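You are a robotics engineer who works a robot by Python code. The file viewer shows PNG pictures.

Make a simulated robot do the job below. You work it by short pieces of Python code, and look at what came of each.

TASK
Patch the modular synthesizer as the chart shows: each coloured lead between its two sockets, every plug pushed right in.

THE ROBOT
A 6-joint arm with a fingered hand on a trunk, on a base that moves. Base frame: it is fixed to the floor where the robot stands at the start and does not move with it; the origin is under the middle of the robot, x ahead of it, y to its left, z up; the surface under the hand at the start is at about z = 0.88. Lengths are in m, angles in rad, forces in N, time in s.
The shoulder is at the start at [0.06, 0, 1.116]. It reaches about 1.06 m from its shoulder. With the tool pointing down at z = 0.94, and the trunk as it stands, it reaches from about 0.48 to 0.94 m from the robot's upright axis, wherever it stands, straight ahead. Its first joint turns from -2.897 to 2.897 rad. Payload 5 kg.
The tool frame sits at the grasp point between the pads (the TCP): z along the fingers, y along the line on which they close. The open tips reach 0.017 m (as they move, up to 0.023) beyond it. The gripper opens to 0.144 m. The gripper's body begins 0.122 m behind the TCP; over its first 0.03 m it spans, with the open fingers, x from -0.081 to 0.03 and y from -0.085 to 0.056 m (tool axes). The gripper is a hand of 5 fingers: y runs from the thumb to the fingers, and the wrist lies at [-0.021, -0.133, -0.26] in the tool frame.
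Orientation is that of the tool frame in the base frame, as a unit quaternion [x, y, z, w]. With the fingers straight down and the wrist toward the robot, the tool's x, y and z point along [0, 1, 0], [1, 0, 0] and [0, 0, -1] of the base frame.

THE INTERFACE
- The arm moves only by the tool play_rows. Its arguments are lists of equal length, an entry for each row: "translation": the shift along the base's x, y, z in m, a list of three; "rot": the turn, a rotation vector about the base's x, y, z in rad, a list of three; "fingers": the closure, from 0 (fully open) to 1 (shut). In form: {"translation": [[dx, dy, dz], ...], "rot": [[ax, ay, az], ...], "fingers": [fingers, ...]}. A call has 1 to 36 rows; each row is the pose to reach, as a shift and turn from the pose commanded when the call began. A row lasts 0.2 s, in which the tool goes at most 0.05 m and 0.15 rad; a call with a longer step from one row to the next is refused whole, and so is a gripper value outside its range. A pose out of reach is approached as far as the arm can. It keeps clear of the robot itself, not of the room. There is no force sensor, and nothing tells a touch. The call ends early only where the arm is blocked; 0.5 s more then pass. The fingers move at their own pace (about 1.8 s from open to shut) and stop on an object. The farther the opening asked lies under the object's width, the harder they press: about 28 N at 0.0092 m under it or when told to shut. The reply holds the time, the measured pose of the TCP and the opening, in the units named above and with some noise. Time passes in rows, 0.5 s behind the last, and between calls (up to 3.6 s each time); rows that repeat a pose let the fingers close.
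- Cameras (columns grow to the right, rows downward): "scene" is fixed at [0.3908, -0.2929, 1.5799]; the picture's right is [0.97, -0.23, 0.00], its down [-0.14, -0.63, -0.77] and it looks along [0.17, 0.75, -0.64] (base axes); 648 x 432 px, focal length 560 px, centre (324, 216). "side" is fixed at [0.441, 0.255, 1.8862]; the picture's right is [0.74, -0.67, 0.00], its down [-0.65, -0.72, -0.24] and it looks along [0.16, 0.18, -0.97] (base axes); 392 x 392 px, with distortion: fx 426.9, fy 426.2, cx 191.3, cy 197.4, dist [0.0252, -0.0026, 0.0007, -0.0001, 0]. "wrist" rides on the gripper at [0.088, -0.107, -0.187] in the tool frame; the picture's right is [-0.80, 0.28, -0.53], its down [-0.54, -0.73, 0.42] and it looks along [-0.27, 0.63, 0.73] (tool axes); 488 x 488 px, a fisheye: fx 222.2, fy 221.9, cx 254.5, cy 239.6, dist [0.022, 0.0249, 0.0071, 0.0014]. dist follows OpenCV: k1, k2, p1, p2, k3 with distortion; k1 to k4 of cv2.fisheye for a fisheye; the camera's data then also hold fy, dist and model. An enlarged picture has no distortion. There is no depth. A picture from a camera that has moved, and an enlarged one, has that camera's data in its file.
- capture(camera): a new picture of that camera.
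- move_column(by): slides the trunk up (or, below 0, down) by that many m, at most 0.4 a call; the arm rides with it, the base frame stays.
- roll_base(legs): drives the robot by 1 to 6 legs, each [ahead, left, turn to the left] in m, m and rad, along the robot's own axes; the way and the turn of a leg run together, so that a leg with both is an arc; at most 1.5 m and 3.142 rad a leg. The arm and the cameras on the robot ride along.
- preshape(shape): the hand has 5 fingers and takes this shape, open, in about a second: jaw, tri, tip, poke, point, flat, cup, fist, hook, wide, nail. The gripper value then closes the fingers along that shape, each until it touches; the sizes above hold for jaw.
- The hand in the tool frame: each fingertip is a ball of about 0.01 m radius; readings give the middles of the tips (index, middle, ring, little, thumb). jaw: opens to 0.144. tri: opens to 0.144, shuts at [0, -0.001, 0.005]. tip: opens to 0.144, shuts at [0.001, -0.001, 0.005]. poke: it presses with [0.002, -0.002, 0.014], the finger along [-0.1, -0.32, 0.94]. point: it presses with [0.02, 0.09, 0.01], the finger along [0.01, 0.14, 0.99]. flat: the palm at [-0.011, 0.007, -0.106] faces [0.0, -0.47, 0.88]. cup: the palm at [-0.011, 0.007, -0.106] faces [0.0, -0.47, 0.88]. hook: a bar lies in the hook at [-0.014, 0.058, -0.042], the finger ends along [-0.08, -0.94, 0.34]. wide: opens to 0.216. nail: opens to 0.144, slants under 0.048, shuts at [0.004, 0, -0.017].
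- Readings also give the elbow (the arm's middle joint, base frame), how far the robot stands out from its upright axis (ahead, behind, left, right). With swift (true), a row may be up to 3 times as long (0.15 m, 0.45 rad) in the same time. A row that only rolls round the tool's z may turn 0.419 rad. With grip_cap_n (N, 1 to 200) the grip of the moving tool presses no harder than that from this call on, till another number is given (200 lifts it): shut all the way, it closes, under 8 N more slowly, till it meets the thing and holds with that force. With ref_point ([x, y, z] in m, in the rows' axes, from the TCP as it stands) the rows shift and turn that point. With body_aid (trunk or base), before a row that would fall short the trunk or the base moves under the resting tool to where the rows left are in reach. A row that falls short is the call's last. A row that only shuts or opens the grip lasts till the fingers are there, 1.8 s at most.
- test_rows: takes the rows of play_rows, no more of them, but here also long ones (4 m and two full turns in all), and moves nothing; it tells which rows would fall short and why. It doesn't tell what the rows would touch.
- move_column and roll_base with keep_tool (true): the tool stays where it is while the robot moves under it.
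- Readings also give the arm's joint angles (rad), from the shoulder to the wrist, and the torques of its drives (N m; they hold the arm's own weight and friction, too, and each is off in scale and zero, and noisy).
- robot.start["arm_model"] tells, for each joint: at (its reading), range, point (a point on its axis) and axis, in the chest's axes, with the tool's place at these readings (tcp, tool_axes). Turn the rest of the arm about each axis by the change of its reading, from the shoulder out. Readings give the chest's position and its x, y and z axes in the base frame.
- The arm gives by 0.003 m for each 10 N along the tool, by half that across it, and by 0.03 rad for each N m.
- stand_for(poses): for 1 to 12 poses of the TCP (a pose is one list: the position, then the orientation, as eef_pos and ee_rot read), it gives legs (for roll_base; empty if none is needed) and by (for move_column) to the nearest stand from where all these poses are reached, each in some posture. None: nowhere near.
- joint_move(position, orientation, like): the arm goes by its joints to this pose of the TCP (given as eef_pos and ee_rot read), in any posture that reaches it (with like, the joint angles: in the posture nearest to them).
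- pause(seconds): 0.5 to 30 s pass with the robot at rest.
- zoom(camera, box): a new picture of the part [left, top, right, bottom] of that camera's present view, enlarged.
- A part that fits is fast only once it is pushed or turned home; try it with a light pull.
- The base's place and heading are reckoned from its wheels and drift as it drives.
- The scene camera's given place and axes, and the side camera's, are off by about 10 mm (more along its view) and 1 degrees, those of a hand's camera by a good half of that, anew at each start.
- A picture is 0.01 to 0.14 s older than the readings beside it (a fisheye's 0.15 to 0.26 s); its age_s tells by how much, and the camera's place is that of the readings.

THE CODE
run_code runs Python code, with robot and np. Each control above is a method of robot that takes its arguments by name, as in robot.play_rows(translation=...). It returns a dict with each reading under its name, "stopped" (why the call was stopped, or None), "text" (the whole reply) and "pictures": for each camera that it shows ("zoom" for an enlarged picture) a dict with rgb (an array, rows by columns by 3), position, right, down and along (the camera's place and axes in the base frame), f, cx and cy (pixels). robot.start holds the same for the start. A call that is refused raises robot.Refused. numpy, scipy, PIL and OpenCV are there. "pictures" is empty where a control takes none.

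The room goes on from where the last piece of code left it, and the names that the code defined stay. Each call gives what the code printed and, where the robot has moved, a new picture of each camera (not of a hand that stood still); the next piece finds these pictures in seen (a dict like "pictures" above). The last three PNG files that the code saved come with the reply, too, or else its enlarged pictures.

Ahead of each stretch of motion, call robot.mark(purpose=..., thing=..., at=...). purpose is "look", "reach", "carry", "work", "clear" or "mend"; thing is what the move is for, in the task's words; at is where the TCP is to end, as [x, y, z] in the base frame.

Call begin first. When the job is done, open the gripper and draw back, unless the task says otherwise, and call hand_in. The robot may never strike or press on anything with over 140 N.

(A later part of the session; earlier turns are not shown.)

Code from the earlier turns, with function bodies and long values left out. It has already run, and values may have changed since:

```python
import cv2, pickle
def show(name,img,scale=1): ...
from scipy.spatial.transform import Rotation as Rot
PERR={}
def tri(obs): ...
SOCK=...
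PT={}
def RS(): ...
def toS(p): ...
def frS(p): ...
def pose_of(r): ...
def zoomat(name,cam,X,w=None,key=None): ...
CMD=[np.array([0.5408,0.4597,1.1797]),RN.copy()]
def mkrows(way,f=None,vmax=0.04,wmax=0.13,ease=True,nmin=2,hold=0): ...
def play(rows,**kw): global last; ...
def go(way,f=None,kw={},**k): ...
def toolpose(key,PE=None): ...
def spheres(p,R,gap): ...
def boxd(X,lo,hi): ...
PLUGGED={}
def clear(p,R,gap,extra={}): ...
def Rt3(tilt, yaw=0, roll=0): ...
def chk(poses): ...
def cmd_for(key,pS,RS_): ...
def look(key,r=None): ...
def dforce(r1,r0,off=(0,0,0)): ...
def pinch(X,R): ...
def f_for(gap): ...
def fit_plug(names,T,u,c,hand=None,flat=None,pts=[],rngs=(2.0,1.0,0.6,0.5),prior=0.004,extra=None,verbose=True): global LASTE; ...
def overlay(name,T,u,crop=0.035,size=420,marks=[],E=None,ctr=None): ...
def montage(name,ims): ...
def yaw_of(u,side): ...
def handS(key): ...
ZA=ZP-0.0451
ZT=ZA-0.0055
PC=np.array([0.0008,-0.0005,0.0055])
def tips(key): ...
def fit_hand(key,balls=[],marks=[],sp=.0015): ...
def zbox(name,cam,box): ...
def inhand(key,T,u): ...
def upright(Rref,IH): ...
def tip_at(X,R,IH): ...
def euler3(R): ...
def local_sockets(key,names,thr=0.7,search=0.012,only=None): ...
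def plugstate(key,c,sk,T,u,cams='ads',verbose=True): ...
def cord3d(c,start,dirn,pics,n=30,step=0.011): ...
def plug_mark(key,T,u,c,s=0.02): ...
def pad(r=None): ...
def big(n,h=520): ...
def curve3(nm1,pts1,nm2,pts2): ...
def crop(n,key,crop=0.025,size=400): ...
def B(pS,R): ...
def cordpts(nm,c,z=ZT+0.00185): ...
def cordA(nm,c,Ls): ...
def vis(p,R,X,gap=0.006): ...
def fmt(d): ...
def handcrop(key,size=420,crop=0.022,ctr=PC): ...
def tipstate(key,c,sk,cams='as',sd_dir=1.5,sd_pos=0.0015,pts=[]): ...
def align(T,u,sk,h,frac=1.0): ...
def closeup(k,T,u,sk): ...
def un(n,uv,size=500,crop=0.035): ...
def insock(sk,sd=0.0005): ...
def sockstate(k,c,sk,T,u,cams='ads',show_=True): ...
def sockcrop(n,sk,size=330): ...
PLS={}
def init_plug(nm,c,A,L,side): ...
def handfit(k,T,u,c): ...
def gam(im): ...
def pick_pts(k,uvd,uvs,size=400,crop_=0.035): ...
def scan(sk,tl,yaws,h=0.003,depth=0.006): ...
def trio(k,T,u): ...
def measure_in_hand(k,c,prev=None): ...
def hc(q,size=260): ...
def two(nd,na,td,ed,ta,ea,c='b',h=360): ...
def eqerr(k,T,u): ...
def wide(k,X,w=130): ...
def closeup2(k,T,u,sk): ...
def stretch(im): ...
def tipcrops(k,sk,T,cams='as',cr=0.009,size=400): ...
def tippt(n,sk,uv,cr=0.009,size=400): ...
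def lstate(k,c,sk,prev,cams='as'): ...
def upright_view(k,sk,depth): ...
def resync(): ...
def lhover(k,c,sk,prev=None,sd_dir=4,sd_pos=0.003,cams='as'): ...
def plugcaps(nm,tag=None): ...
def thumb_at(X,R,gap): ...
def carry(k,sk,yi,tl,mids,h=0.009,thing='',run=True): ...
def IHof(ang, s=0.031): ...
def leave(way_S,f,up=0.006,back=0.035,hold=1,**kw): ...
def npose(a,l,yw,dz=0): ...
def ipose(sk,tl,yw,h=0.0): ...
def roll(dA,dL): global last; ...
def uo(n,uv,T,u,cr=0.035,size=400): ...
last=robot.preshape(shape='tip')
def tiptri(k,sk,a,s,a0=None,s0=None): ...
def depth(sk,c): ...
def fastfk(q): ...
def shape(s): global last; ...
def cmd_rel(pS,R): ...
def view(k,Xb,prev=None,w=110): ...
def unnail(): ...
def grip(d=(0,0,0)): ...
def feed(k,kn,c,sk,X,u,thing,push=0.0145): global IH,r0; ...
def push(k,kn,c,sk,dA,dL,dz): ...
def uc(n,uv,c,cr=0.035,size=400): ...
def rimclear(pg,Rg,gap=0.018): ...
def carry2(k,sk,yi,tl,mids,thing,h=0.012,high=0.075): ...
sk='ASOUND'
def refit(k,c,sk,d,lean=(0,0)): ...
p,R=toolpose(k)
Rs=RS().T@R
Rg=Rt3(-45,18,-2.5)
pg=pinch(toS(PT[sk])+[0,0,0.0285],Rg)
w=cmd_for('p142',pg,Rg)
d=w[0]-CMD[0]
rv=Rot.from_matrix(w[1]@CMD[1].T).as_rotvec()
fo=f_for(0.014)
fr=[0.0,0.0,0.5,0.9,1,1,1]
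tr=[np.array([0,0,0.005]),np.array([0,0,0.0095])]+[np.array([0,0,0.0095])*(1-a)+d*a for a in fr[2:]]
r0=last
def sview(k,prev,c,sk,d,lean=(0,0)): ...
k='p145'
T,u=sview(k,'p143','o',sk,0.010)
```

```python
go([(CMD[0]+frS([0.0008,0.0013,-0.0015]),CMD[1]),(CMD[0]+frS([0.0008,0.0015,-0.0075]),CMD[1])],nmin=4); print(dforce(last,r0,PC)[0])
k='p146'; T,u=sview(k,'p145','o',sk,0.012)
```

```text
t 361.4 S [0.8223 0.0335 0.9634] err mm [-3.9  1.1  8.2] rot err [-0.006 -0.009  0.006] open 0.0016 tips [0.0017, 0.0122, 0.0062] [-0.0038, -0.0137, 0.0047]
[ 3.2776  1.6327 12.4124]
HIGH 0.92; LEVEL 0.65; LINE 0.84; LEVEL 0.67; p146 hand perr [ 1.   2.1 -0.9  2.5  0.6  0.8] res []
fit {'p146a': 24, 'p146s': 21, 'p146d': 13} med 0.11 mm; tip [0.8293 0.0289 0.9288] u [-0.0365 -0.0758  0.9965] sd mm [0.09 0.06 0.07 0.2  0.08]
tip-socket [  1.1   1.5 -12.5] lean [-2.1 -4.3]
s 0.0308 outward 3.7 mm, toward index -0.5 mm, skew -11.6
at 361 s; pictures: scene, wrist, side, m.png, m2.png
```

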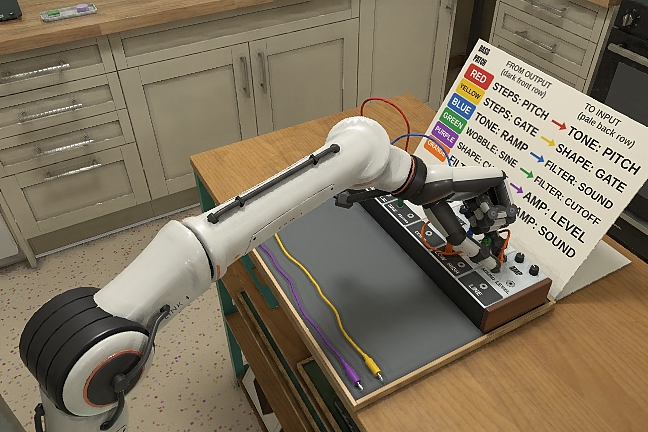

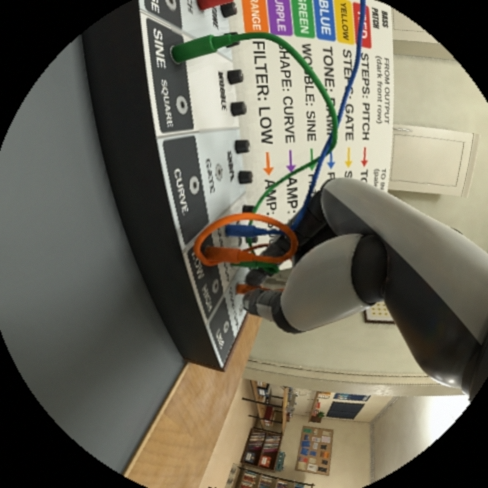

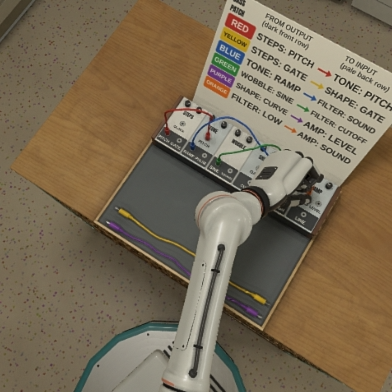

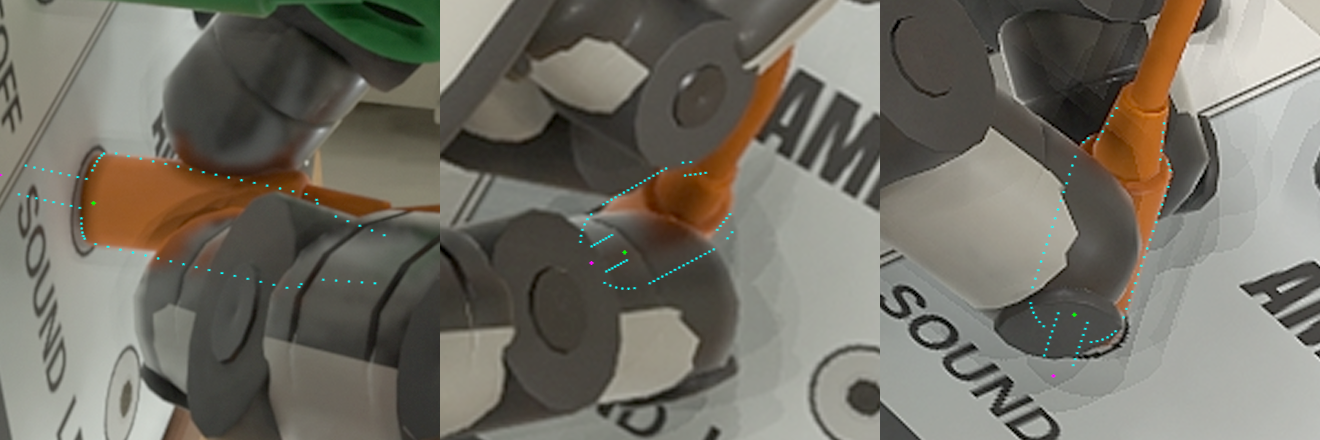

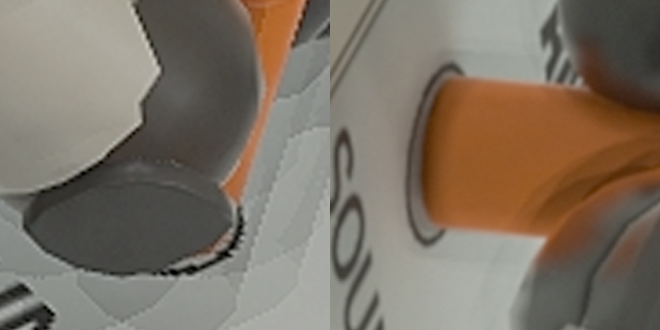

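```python
go([(CMD[0]+frS([0.0008,0.0016,-0.0022]),CMD[1])],nmin=2,hold=1); print(dforce(last,r0,PC)[0])
k='p147'; T,u=sview(k,'p146','o',sk,0.013)
p1=robot.zoom(camera='scene',box=[390,150,560,300])['pictures']['zoom']['rgb']; p2=robot.zoom(camera='wrist',box=[150,150,350,350])['pictures']['zoom']['rgb']
show('m3',np.hstack([cv2.resize(np.ascontiguousarray(p1),(int(p1.shape[1]*500/p1.shape[0]),500)),cv2.resize(np.ascontiguousarray(p2),(500,500))]))
```

```text
t 362.1 S [0.8235 0.0351 0.9625] err mm [-3.5  1.1  9.5] rot err [-0.001 -0.009  0.005] open 0.0016 tips [0.0032, 0.0107, 0.0061] [-0.0058, -0.0138, 0.0037]
[ 1.5433 -0.1687 12.4385]
HIGH 0.92; LEVEL 0.66; LINE 0.77; LEVEL 0.66; p147 hand perr [ 3.1  1.3 -1.4  0.7  0.   4. ] res []
fit {'p147a': 27, 'p147s': 23, 'p147d': 15} med 0.08 mm; tip [0.828  0.0277 0.9283] u [ 0.0443 -0.0114  0.999 ] sd mm [0.07 0.04 0.06 0.09 0.11]
tip-socket [ -0.2   0.3 -13. ] lean [ 2.5 -0.7]
s 0.0304 outward 3.9 mm, toward index 1.1 mm, skew -13.3
at 362 s; pictures: scene, wrist, side, m.png, m2.png, m3.png
```

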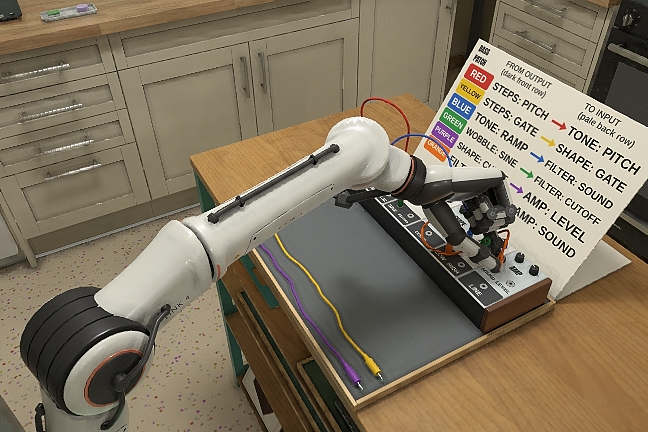

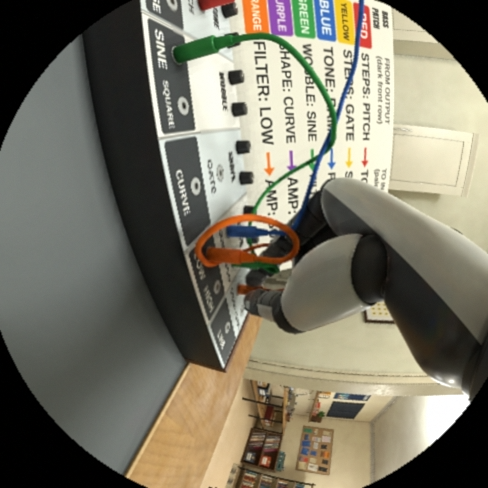

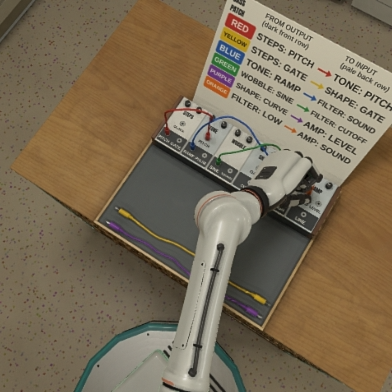

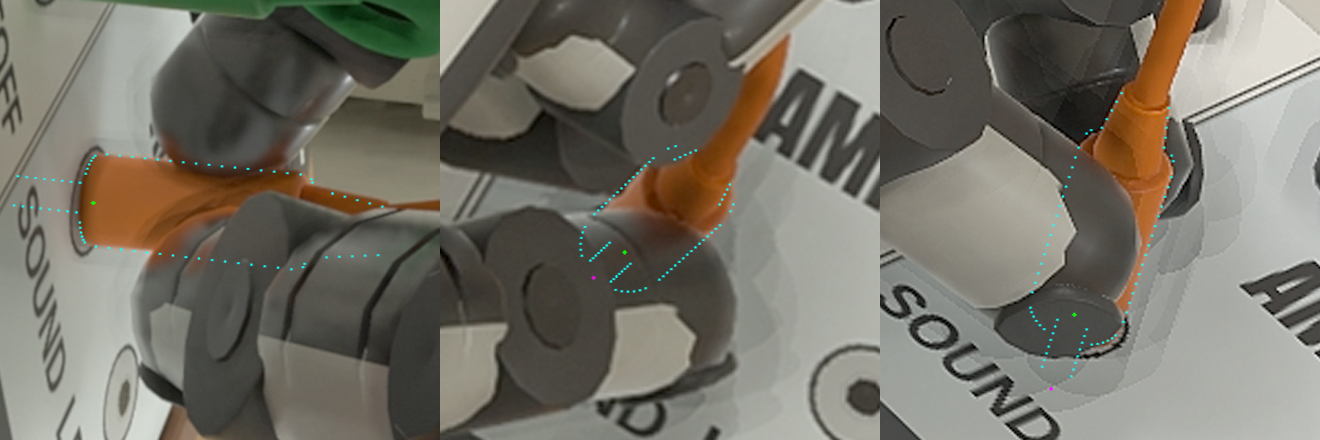

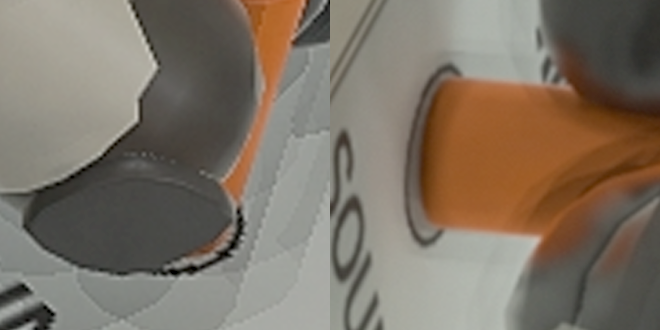

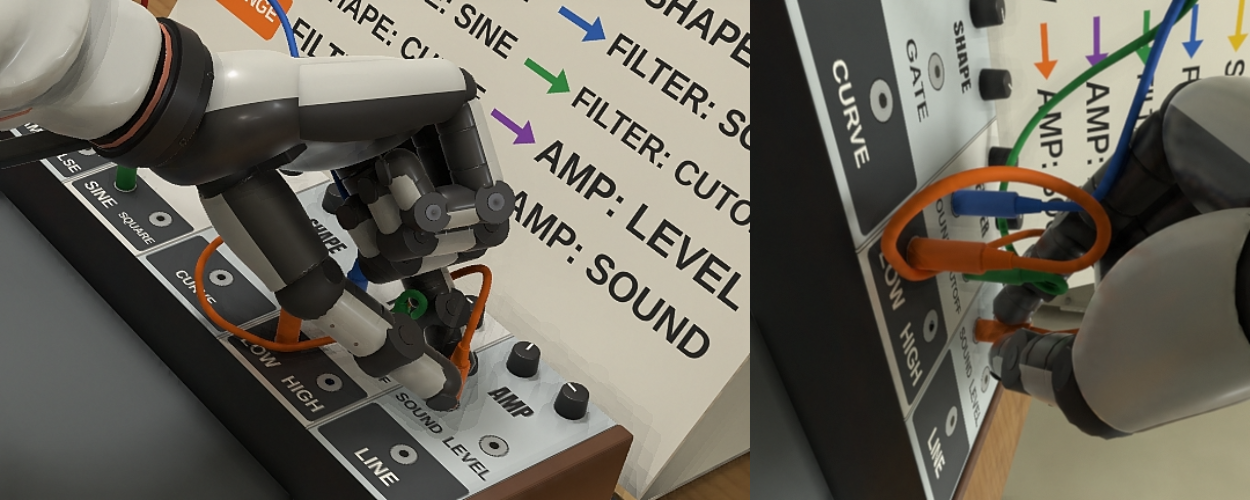

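```python
PLUGGED['ASOUND']='o'
def leave_up(way_rest,fo,vmax=0.036):
    p0,Rr=pose_of(last); p0=toS(p0); Rs=RS().T@Rr; zz=-Rs[:,2].copy(); zz[2]=0; zz/=np.linalg.norm(zz)
    way=[(p0+zz*0.011+[0,0,0.030],Rs),(p0+zz*0.042+[0,0,0.090],Rs)]+way_rest; chk(way)
    for p_,R_ in way: print(fmt({a:b for a,b in clear(p_,R_,0.018).items() if b[0]<25}))
    rows=mkrows([B(*w_) for w_ in way],f=fo,vmax=vmax); dz=p0[2]-CMD[0][2]
    rows['translation']=[[0,0,dz*0.75],(frS(zz*0.002)+[0,0,dz+0.004]).tolist()]+rows['translation'][1:]; rows['rot']=[[0,0,0]]*2+rows['rot'][1:]; rows['fingers']=[fo]*len(rows['rot'])
    a=np.array(rows['translation'][1]); b=np.array(rows['translation'][2]); rows['translation'].insert(2,((a+b)/2).tolist()); rows['rot'].insert(2,[0,0,0]); rows['fingers'].append(fo)
    r=robot.test_rows(**rows); print(r['text'].split('\n')[0][:300]); return rows,r['text'].startswith('every row'),way
rows,ok,way=leave_up([(np.array([0.735,0.11,1.075]),Rt3(-45,14,-3)),(np.array([0.63,0.19,1.0]),Rt3(-50,4,-3))],f_for(0.016))
if ok:
    robot.mark(purpose='clear',thing='orange lead at AMP SOUND',at=[float(x) for x in frS(way[-1][0])]); play(rows,grip_cap_n=7)
    robot.mark(purpose='reach',thing='yellow lead, left plug',at=[float(x) for x in frS([0.58,0.372,0.903])]); roll(0,0.165)
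    ims=[depth(s_,PLUGGED[s_]) for s_ in ('LOW','ASOUND','CUTOFF','FSOUND')]; show('m',np.hstack(ims))
```

```text
[0.82  0.045 0.992] [-0.62  0.16  1.37 -1.11  1.1  -0.26] err 0.0 sv 0.091
[0.809 0.074 1.052] [-0.68  0.21  1.17 -1.13  1.29 -0.41] err 0.0001 sv 0.082
[0.735 0.11  1.075] [-0.83  0.11  1.22 -1.31  1.51 -0.36] err 0.0001 sv 0.083
[0.63 0.19 1.  ] [-1.14  0.12  1.44 -1.69  1.91 -0.12] err 0.0 sv 0.09
CUTOFF:9.5(i1) ASOUND:13.4(i10)



every row is in reach
t 365.4 S [0.6265 0.1897 0.9992] err mm [-3.5 -0.3 -0.8] rot err [-0.002 -0.001  0.002] open 0.017 tips [0.0008, 0.0174, 0.0059] [0.0001, -0.019, 0.0039]
t 366.9 None base [0.0537 0.197  0.    ] S [0.628  0.3537 1.0009] err mm [-8.4 -3.   0.9]
LOW [  0.12   0.07 -13.55] [-0.6 -0.1]
ASOUND [  1.18   1.2  -14.08] [-1.4 -1.9]
CUTOFF [  0.16   0.06 -13.02] [-1.6  0.1]
FSOUND [  0.59   0.65 -13.41] [-1.5 -1.3]
at 367 s; pictures: scene, wrist, side, m.png
```

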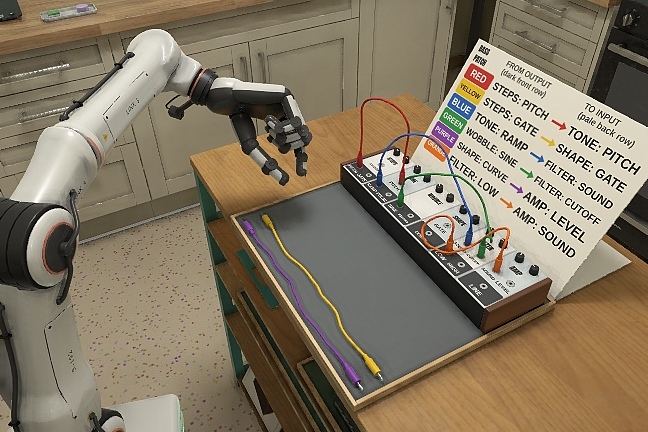

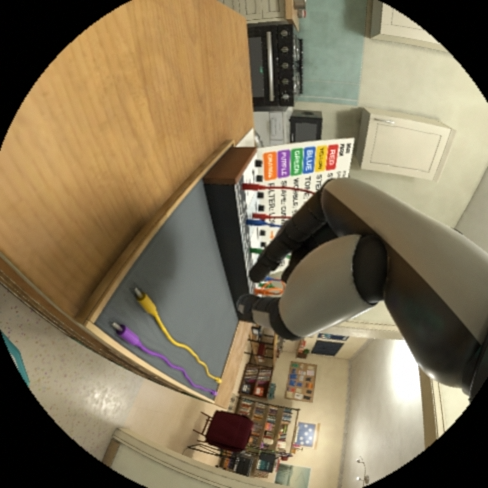

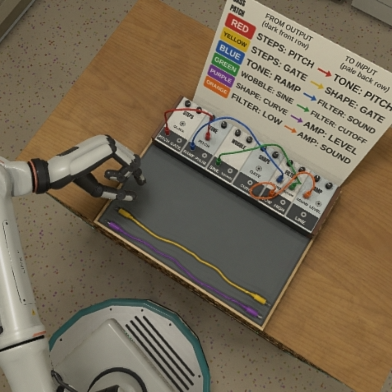

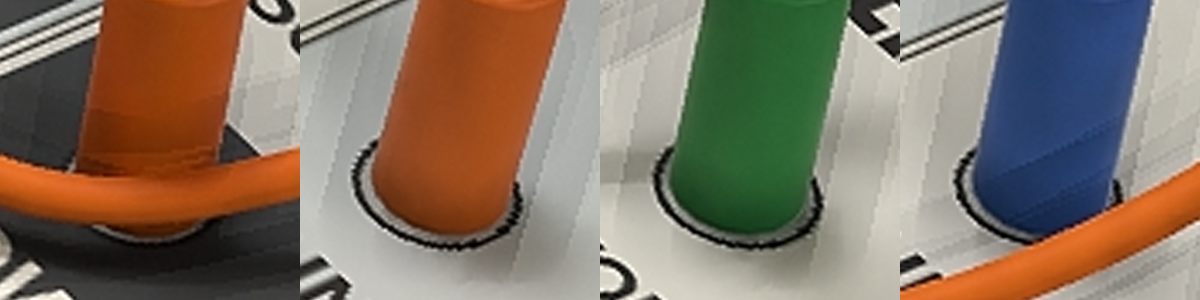

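```python
resync(); Xc=frS([0.56,0.365,ZA]); zoomat('Ld','side',Xc,w=66); zoomat('Ls','scene',Xc)
PLS['yL']=fit_plug(['Ld','Ls'],*PLS['yL'],'y',flat=ZA,rngs=(2,1,0.6,0.5))
PLS['pL']=fit_plug(['Ld','Ls'],frS([0.542,0.392,ZA]),frS([0,-1,0.]),'p',flat=ZA,rngs=(5,4,3,2,1,0.6,0.5),prior=0.006); print(toS(PLS['pL'][0]+PLS['pL'][1]*0.026),yaw_of(PLS['pL'][1],'L'))
montage('m2',[gam(overlay('Ld',*PLS['pL'])),gam(overlay('Ls',*PLS['pL']))])
T,u=PLS['yL']; yw=yaw_of(u,'L'); Rg=Rt3(-60,yw,-3.3); Xg=toS(T+u*0.023)+[0.001,0,0]
print(fmt({a:b for a,b in clear(pinch([Xg[0],Xg[1],0.9005],Rg),Rg,0.0145,extra={**plugcaps('pL'),**plugcaps('yL')}).items() if b[0]<10}))
way=[(pinch([Xg[0]+0.004,Xg[1],0.94],Rg),Rg),(pinch([Xg[0],Xg[1],0.915],Rg),Rg)]; chk(way+[(pinch([0.59,0.44,0.907],Rg),Rg)])
go([cmd_rel(*w_) for w_ in way],f=f_for(0.0145),hold=1)
k='p148'; view(k,T+u*0.026); handfit(k,T,u,'y'); trio(k,T,u)
```

```text
fit {'Ld': 58, 'Ls': 58} med 0.1 mm; tip [0.579  0.3903 0.8964] u [-0.0052 -1.      0.0039] sd mm [0.03 0.07 0.1  0.11 0.12]
fit {'Ld': 58, 'Ls': 58} med 0.16 mm; tip [0.5403 0.3916 0.8962] u [ 0.011  -0.9999  0.0104] sd mm [0.04 0.07 0.12 0.12 0.16]
[0.5406 0.3656 0.8964] 0.6274912789014365
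tray:4.3(cam0) pLb:0.8(t1) pLp:3.6(t1) yLb:1.6(t10) yLp:7.5(t10)
[0.584 0.372 0.943] [-1.26  0.2   1.58 -1.89  2.15 -0.08] err 0.0 sv 0.105
[0.58  0.372 0.918] [-1.26  0.2   1.63 -1.87  2.12 -0.  ] err 0.0 sv 0.109
[0.59  0.444 0.91 ] [-1.32  0.4   1.39 -1.92  2.22 -0.09] err 0.0001 sv 0.094
t 368.0 S [0.5805 0.3717 0.9189] err mm [-0.7 -1.5  0.7] rot err [-0.003 -0.003 -0.001] open 0.0142 tips [0.0011, 0.0156, 0.0056] [0.0008, -0.0182, 0.0044]
p148 hand perr [ 2.  -0.5  1.3 -0.4 -1.   0.3] res [-0.3 -2.1 -0.2  0.3  0.9 -0.   0.8 -3.1  1.9 -0.6]
heights [25.3 24.2]
s [0.0246 0.0236] offs [ 0.0194 -0.      0.0196] [-0.0144  0.0001  0.0184] wedge 48.7 pin in tool [ 0.0292 -0.0049 -0.0053] [ 0.5017 -0.0009 -0.865 ]
at 368 s; pictures: scene, wrist, side, m2.png, m.png
```

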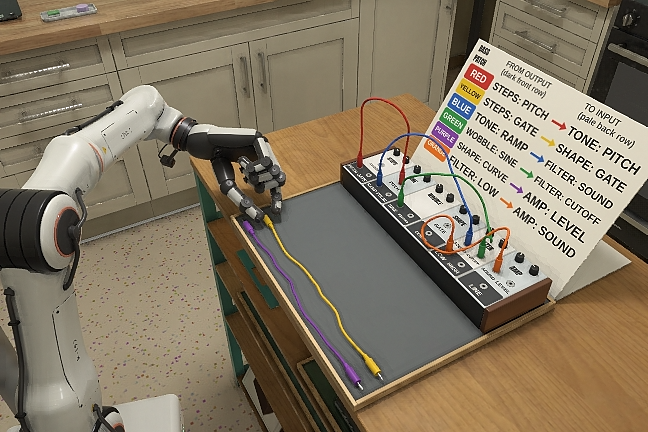

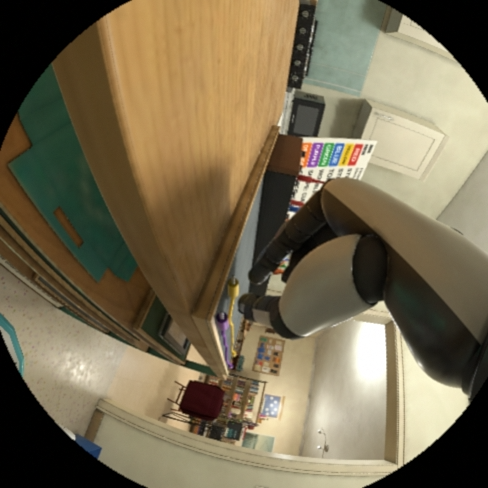

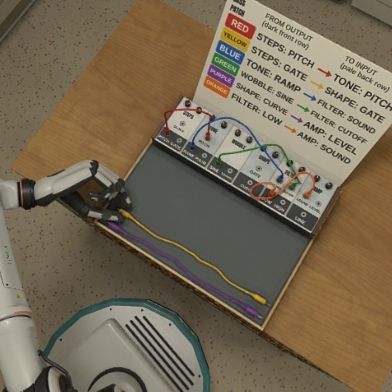

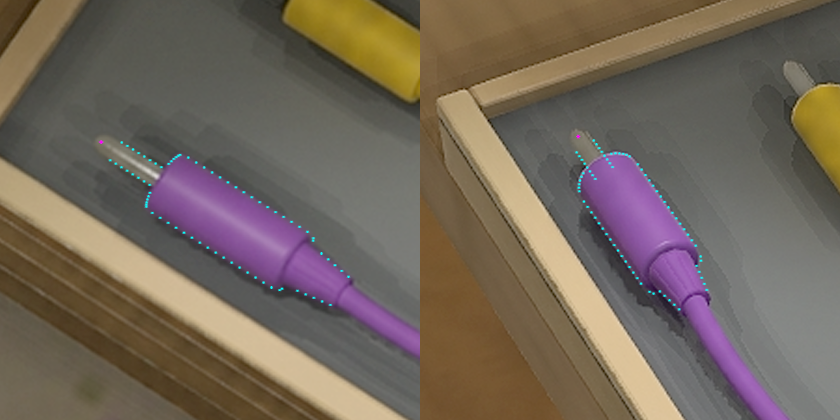

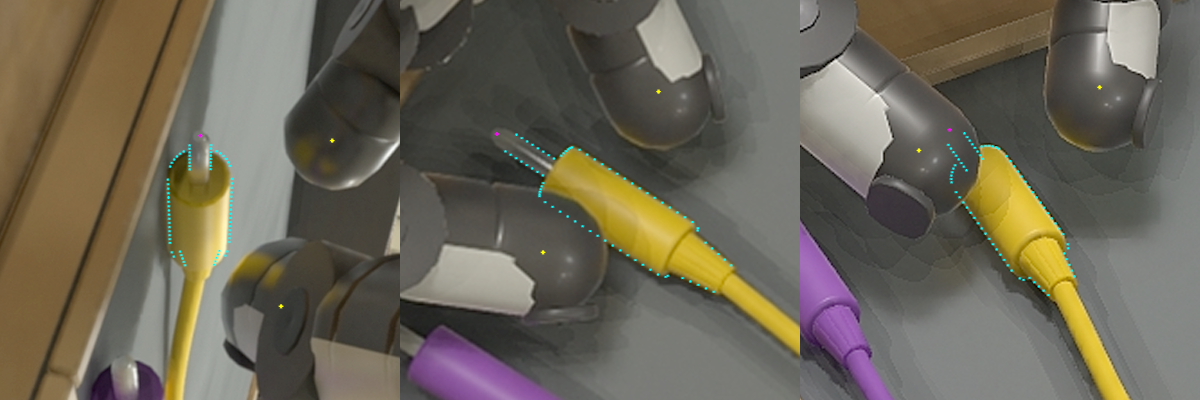

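```python
Xg=toS(T+u*0.0225)+[0.001,0,0]; r0=last
go([cmd_for(k,pinch([Xg[0],Xg[1],0.907],Rg),Rg),cmd_for(k,pinch([Xg[0],Xg[1],0.8978],Rg),Rg)],nmin=4); print(dforce(last,r0,PC)[0])
view('p149',T+u*0.026,prev=k); k='p149'; handfit(k,T,u,'y'); hs=[1000*(x[2]-ZT) for x in tips(k)]; trio(k,T,u)
if hs[0]<10.5 and hs[1]<11.8:
    play(dict(translation=[[0,0,0]],rot=[[0,0,0]],fingers=[1.0]),grip_cap_n=7); print('pad',pad())
    if pad()>0.0235:
        c0=CMD[0].copy(); IH=inhand(k,T,u)
        robot.mark(purpose='carry',thing='yellow lead, left plug onto the tray rim for a square grip',at=[float(x) for x in c0+frS([0.012,0.0685,0.004])])
        go([(c0+frS([0.001,0.004,0.010]),CMD[1]),(c0+frS([0.011,0.061,0.0105]),CMD[1]),(c0+frS([0.012,0.0685,0.004]),CMD[1])],vmax=0.018); print('pad',pad())
        PERR['p150']=PERR[k].copy(); k='p150'; look(k); p,R=toolpose(k); T,u=p+R@IH[0],R@IH[1]; view(k,T+u*0.026)
        T,u=fit_plug([k+'s',k+'d'],T,u,'y',hand=handS(k),rngs=(4,3,2,1,0.6,0.5),prior=0.006); eqerr(k,T,u); trio(k,T,u)
```

```text
t 369.3 S [0.5769 0.3749 0.9038] err mm [-2.   0.7  3.6] rot err [-0.004 -0.007 -0.006] open 0.0135 tips [0.0013, 0.0165, 0.0062] [-0.0015, -0.0182, 0.0041]
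[ 0.9104 -0.1513  8.3536]
p149 hand perr [ 1.3 -0.9 -0.6  0.1  0.2  0.5] res [ 0.4  3.5 -0.1 -3.  -2.4  1.3 -0.5  3.2 -1.6  0.4]
heights [8.4 9.7]
s [0.0237 0.0233] offs [ 0.0169 -0.0001  0.0027] [-0.0179  0.0001  0.004 ] wedge 10.8 pin in tool [ 0.0145 -0.0006 -0.0123] [ 0.5038 -0.0012 -0.8638]
t 370.0 S [0.5781 0.3767 0.904 ] err mm [-0.8  2.5  3.8] rot err [-0.005 -0.009 -0.003] open 0.0 tips [0.0005, 0.0147, 0.0089] [-0.0019, -0.0132, 0.006]
pad 0.0279
t 371.6 S [0.5896 0.441  0.9047] err mm [-1.3 -1.7  0.5] rot err [-0.    -0.004 -0.006] open 0.0003 tips [0.0018, 0.009, 0.0056] [-0.0006, -0.0094, 0.0041]
pad 0.0184
fit {'p150s': 36, 'p150d': 31} med 0.06 mm; tip [0.5908 0.453  0.88  ] u [ 0.0212 -0.8947  0.4462] sd mm [0.06 0.12 0.1  0.14 0.12]
s 0.0235 outward 10.4 mm, toward index 1.1 mm, skew -0.5
at 372 s; pictures: scene, wrist, side, m.png
```

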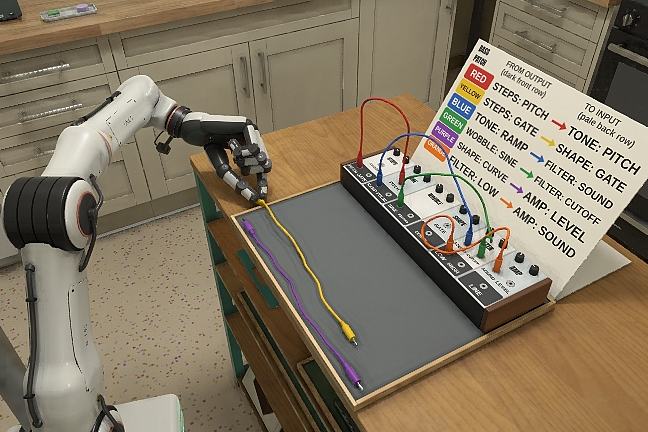

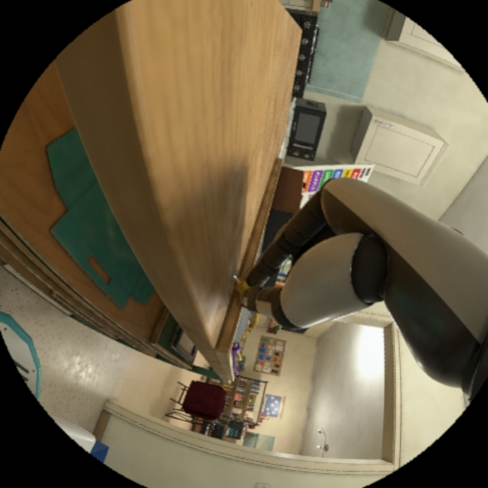

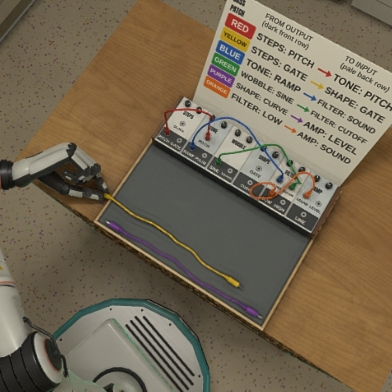

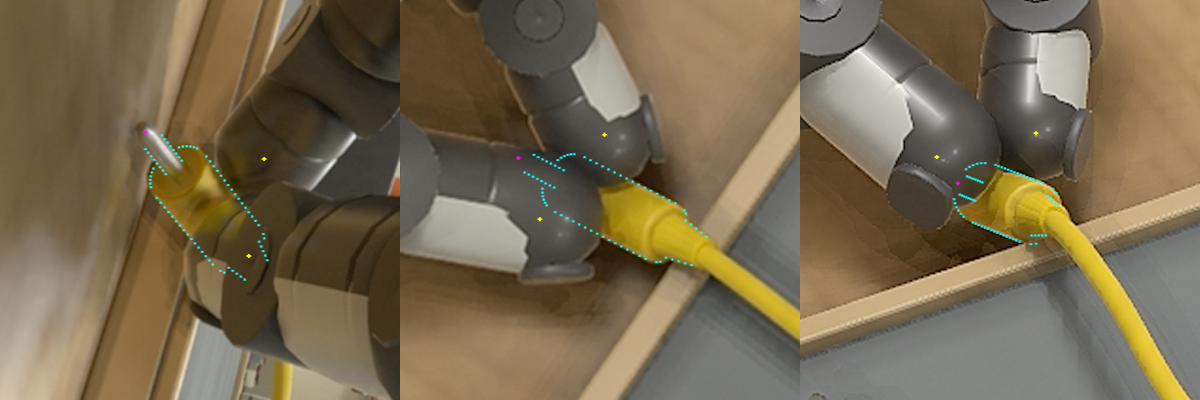

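```python
fo=f_for(0.018); Xg=np.array([0.5915,0.427,0]); Rg=Rt3(24,1,0); Rm=Rt3(-52,0,-2)
way=[cmd_for(k,pinch([Xg[0],Xg[1]+0.006,0.917],Rm),Rm),cmd_for(k,pinch([Xg[0],Xg[1],0.922],Rt3(0,0,0)),Rt3(0,0,0)),cmd_for(k,pinch([Xg[0],Xg[1],0.915],Rg),Rg)]
robot.mark(purpose='reach',thing='yellow lead, left plug (plugging grip)',at=[float(x) for x in way[-1][0]])
go(way,f=fo,hold=1)
view('p151',T+u*0.028,prev=k,w=100); k='p151'
mk_=plug_mark(k,*PLS['pL'],'p'); fit_hand(k,[(k+'s',4,20,150)],[mk_]); trio(k,T,u)
```

```text
t 374.7 S [0.5905 0.4238 0.9215] err mm [-1.4 -1.4  0.9] rot err [ 0.001  0.001 -0.   ] open 0.0202 tips [0.0009, 0.0188, 0.0057] [-0.0001, -0.0198, 0.0034]
p151 hand perr [ 1.3 -1.8 -0.7 -1.9 -1.   1. ] res [ 1.5 -1.2  0.4 -0.6]
at 375 s; pictures: scene, wrist, side, m.png
```

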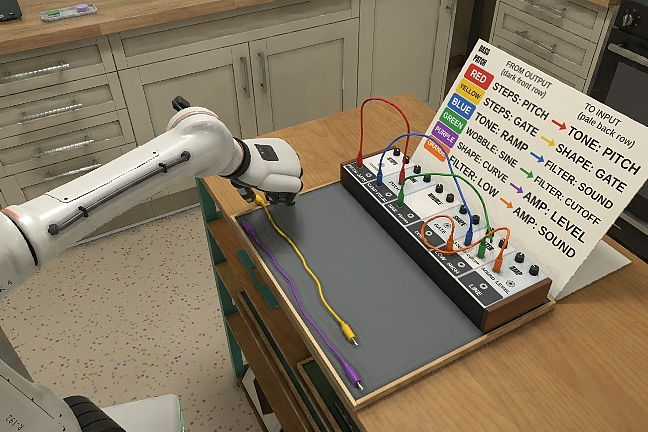

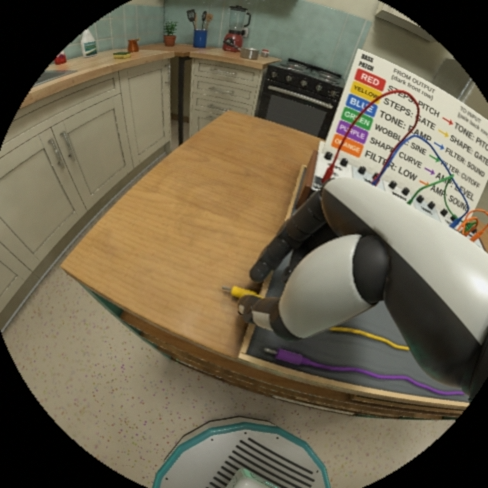

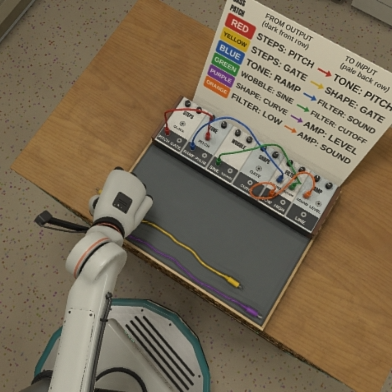

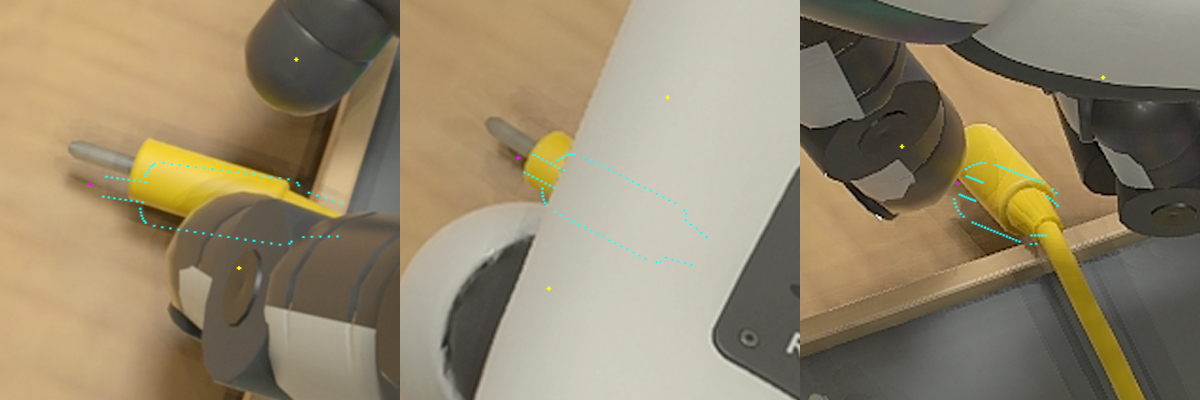

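```python
Xt=tri([uo(k+'a',(72,149),T,u),uo(k+'d',(91,122),T,u)]); Xe=tri([uo(k+'a',(335,213),T,u),uo(k+'s',(243,222),T,u)]); print(toS(Xt),toS(Xe),np.linalg.norm(Xt-Xe))
T,u=fit_plug([k+'s',k+'a',k+'d'],Xt,Xe-Xt,'y',hand=handS(k),rngs=(3,2,1,0.6,0.5),prior=0.003); trio(k,T,u); yw=yaw_of(u,'L'); pit=np.degrees(np.arcsin(u[2])); print(yw,pit)
IHs=IH
for ang in (40,45):
    IH=IHof(ang,0.032); print(ang); scan('GATEo',ang-90,[-5,5,15],depth=0.013)
for tl in (30,36):
    Rg=Rt3(tl,yw,0); pg=pinch(toS(T+u*0.032),Rg); Xs,rs,Ns=spheres(pg,Rg,0.018); d=boxd(Xs,(0.52,0.4088,0.87),(0.9,0.4148,0.894))-rs; d2=Xs[:,2]-rs-ZT; d2[Xs[:,1]>0.41]=1; print(tl,d.min().round(4),Ns[d.argmin()],d2.min().round(4),Ns[d2.argmin()])
```

```text
[0.5927 0.4581 0.8874] [0.5915 0.4111 0.9013] 0.04904944115856795
fit {'p151s': 50, 'p151a': 41, 'p151d': 17} med 0.17 mm; tip [0.5922 0.4573 0.8891] u [-0.034  -0.9729  0.2287] sd mm [0.05 0.06 0.1  0.12 0.1 ]
-2.003806439560654 13.221193004441647
40
-5 s:15.0(t10) d:0.0(t10) a:19.0(t10) | synth:8.0(t10) PITCHo:10.7(t1) RAMP:23.3(i10) maxA 0.848 [-0.92  0.67  0.69 -1.7   2.01 -0.4 ] 0.0 0.046
5 s:14.0(t10) d:-3.0(t10) a:19.0(t10) | synth:8.0(t10) PITCHo:12.0(m20) RAMP:22.4(t10) maxA 0.843 [-0.92  0.48  0.98 -1.54  1.73 -0.27] 0.0 0.071
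15 s:12.0(t10) d:-5.0(t10) a:19.0(t10) | synth:8.0(t10) PITCHo:10.7(i2) RAMP:19.9(t10) maxA 0.837 [-0.91  0.34  1.19 -1.41  1.48 -0.22] 0.0 0.078
45
-5 s:15.0(t10) d:0.0(t10) a:18.0(t10) | synth:8.1(t10) PITCHo:11.7(t1) RAMP:23.3(i10) maxA 0.848 [-0.9   0.64  0.71 -1.61  1.97 -0.35] 0.0 0.047
5 s:14.0(t10) d:-3.0(t10) a:18.0(t10) | synth:8.1(t10) PITCHo:15.0(m20) RAMP:22.3(t10) maxA 0.843 [-0.89  0.46  0.98 -1.45  1.7  -0.25] 0.0 0.07
15 s:12.0(t10) d:-5.0(t10) a:18.0(t10) | synth:8.1(t10) PITCHo:11.8(i1) RAMP:19.8(t10) maxA 0.838 [-0.88  0.33  1.17 -1.32  1.46 -0.22] 0.0 0.078
30 -0.0 t1 0.0169 l2
36 -0.0006 t1 0.008 l2
at 375 s; pictures: m.png
```

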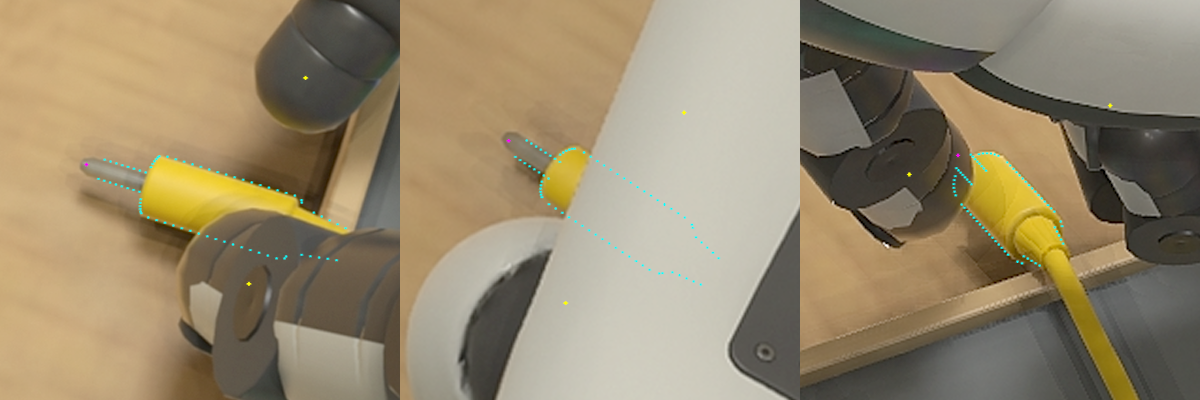

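```python
IH=IHs; Rg=Rt3(27,yw-0.5,0); pg=pinch(toS(T+u*0.032)+[0,0,-0.0003],Rg); r0=last
go([cmd_for(k,pg+[0,0.001,0.008],Rg),cmd_for(k,pg,Rg)],nmin=4,hold=0); print(dforce(last,r0,PC)[0])
view('p152',T+u*0.028,prev=k,w=100); k='p152'; mk_=plug_mark(k,T,u,'y'); fit_hand(k,[(k+'s',4,20,150)],[mk_]); v,_,_=eqerr(k,T,u); trio(k,T,u)
```

```text
t 375.8 S [0.5914 0.4249 0.9018] err mm [-0.9 -1.   1. ] rot err [ 0.004  0.002 -0.001] open 0.0202 tips [0.0009, 0.0188, 0.0057] [-0.0001, -0.0198, 0.0034]
[-0.4355  0.0187  0.037 ]
p152 hand perr [ 1.6 -1.8 -1.1 -1.3 -0.9 -0.9] res [ 0.9 -1.9  0.2 -0.7]
s 0.0331 outward -0.7 mm, toward index -0.9 mm, skew -2.6
at 376 s; pictures: scene, wrist, side, m.png
```

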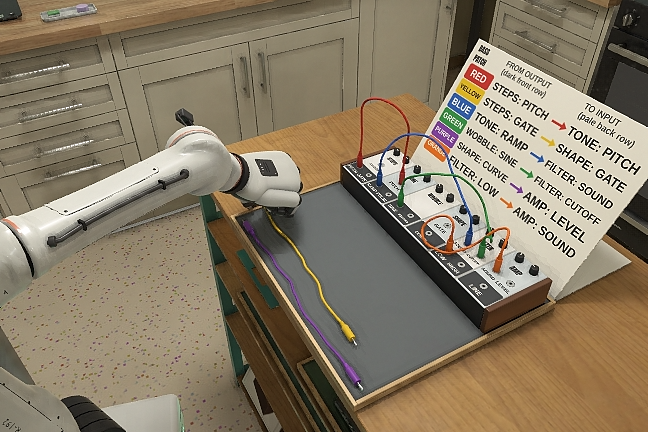

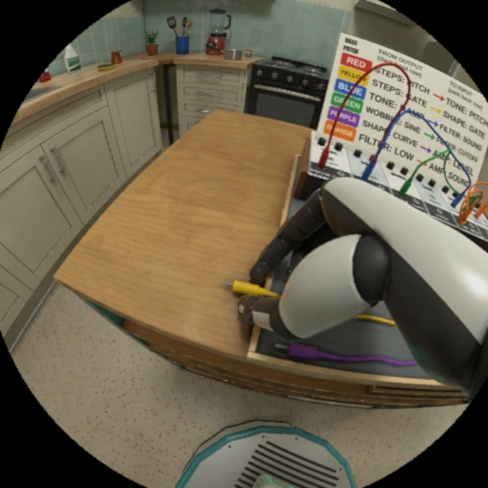

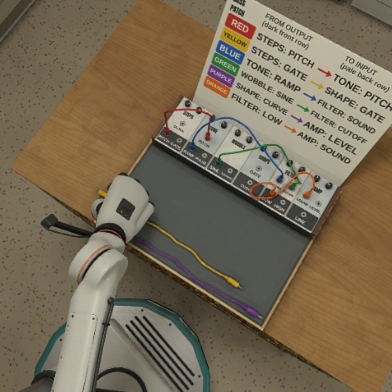

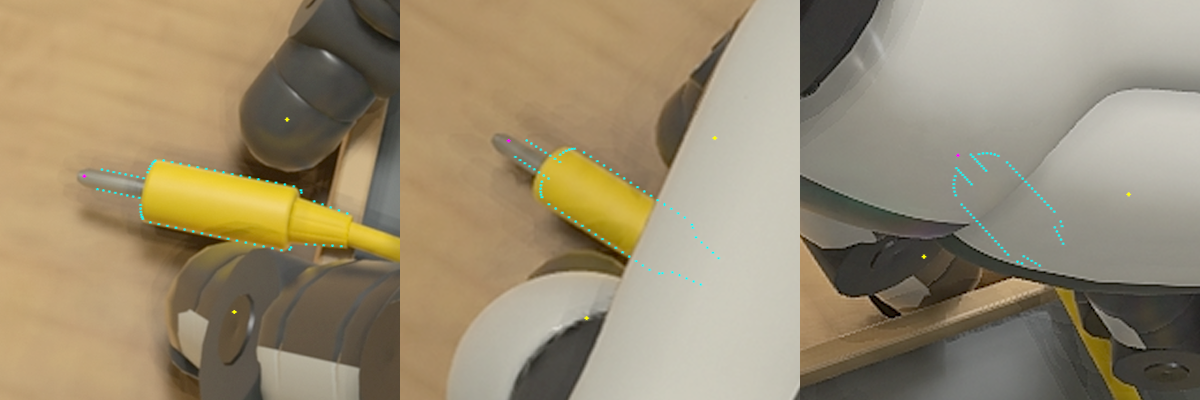

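```python
PERR[k]=PERR['p151'].copy(); mk_=plug_mark(k,*PLS['pL'],'p'); fit_hand(k,[(k+'s',4,20,150)],[mk_]); u0=u.copy()
T2,u2=fit_plug([k+'a',k+'d'],T,u,'y',hand=None,rngs=(3,2,1,0.6,0.5),prior=0.002); v,_,_=eqerr(k,T2,u2); trio(k,T2,u2); print(yaw_of(u2,'L'),np.degrees(np.arcsin(u2[2])))
```

```text
p152 hand perr [ 1.4 -1.1 -2.3 -1.4 -0.3  0.2] res [ 0.4 -1.1  0.1 -0.3]
fit {'p152a': 55, 'p152d': 37} med 0.08 mm; tip [0.591  0.4586 0.8896] u [ 0.0005 -0.9866  0.1629] sd mm [0.05 0.08 0.13 0.24 0.2 ]
s 0.0331 outward -0.3 mm, toward index -0.8 mm, skew -0.6
0.029920163829823498 9.37269315117249
at 376 s; pictures: m.png
```

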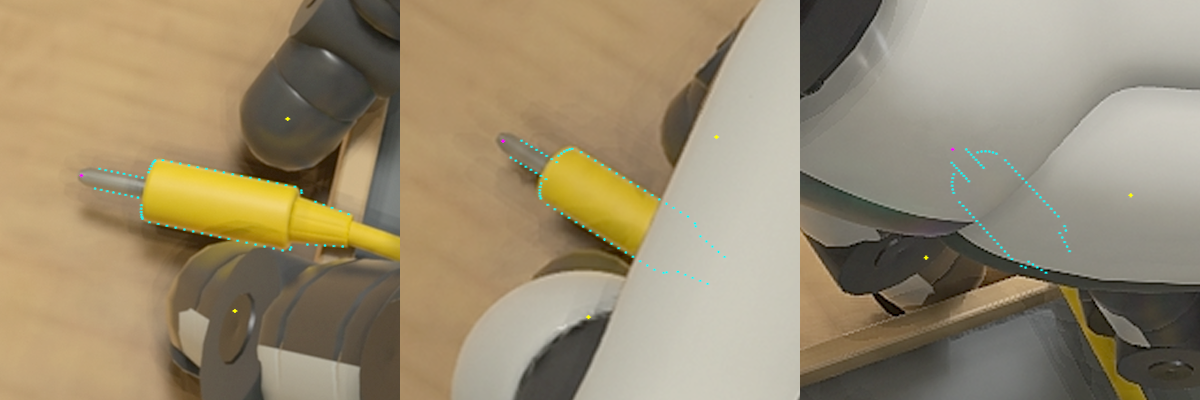

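```python
T,u=T2,u2; p,R=toolpose(k); IH=inhand(k,T,u); IH=(IH[0]+np.array([0,0.0,0.0]),IH[1]); print(IH)
grip([-0.0003,0,0]); sk='GATEo'; pS=toS(p)
def carry3(k,sk,yi,tl,mids,thing,h=0.012,pre=((-0.06,0,0.045),(-0.008,0,0.035))):
    Ri=upright(Rt3(tl,yi,0),IH); ph=tip_at(toS(PT[sk])+[0,0,h],Ri,IH)
    way=mids+[(ph+np.array(x),Ri) for x in pre]+[(ph,Ri)]; chk(way)
    for p_,R_ in way: print(fmt({a:b for a,b in clear(p_,R_,0.006).items() if b[0]<25}))
    w=[cmd_for(k,*w_) for w_ in way]; rows=mkrows(w,hold=1,vmax=0.033); r=robot.test_rows(**rows); print(r['text'][:200].split('\n')[0])
    if r['text'].startswith('every row'):
        robot.mark(purpose='carry',thing=thing,at=[float(x) for x in w[-1][0]]); play(rows); print('pad',pad()); return True
if pad()>0.0268 and carry3(k,sk,8,-52,[(pS+[0.003,-0.006,0.032],Rt3(19,0,0)),(np.array([0.665,0.365,1.01]),Rt3(-38,6,0))],'yellow lead, first plug to the GATE output'):
    k='p153'; T,u=lhover(k,'y',sk,prev='p152',cams='ads',sd_dir=5,sd_pos=0.004)
```

```text
(array([ 0.0269, -0.0028,  0.0252]), array([-0.8009,  0.0463, -0.597 ]))
t 377.7 S [0.5914 0.425  0.9016] err mm [-0.7 -0.9  0.8] rot err [ 0.004  0.002 -0.001] open 0.0097 tips [0.0021, 0.0133, 0.0055] [-0.0003, -0.0155, 0.0037]
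pad 0.0288
[0.595 0.417 0.932] [-0.74 -0.31  1.89 -0.32  0.99  0.34] err 0.0001 sv 0.071
[0.665 0.365 1.01 ] [-1.02  0.15  1.28 -1.42  1.78 -0.16] err 0.0 sv 0.092
[0.729 0.347 1.035] [-1.01  0.3   1.16 -1.63  1.77 -0.27] err 0.0001 sv 0.085
[0.781 0.347 1.025] [-0.95  0.43  0.99 -1.59  1.71 -0.31] err 0.0 sv 0.072
[0.789 0.347 0.99 ] [-0.94  0.43  1.08 -1.58  1.65 -0.2 ] err 0.0 sv 0.073




PITCHo:20.5(i1)
every row is in reach
t 381.4 S [0.7877 0.349  0.9904] err mm [-1.4 -1.2 -0.8] rot err [ 0.001 -0.004 -0.007] open 0.0096 tips [0.0021, 0.0133, 0.0055] [0.0003, -0.0146, 0.0051]
pad 0.0279
GATEo 0.79; CLOCK 0.72; PULSE 0.89; SQUARE 0.81; SGATE 0.39; CURVE 0.8; HIGH 0.44; p153 hand perr [ 0.  -0.6 -1.5  1.4 -7.3  2.3] res []
fit {'p153a': 34, 'p153d': 22, 'p153s': 22} med 0.08 mm; tip [0.7901 0.3472 0.9533] u [-0.029  -0.0402  0.9988] sd mm [0.04 0.04 0.07 0.1  0.07]
tip-socket mm [ 1.7   3.98 12.03] predicted [-0.64  2.4  12.11] lean deg [-1.7 -2.3]
s 0.0322 outward -0.4 mm, toward index 1.0 mm, skew -2.4
at 382 s; pictures: scene, wrist, side, m.png, m2.png
```

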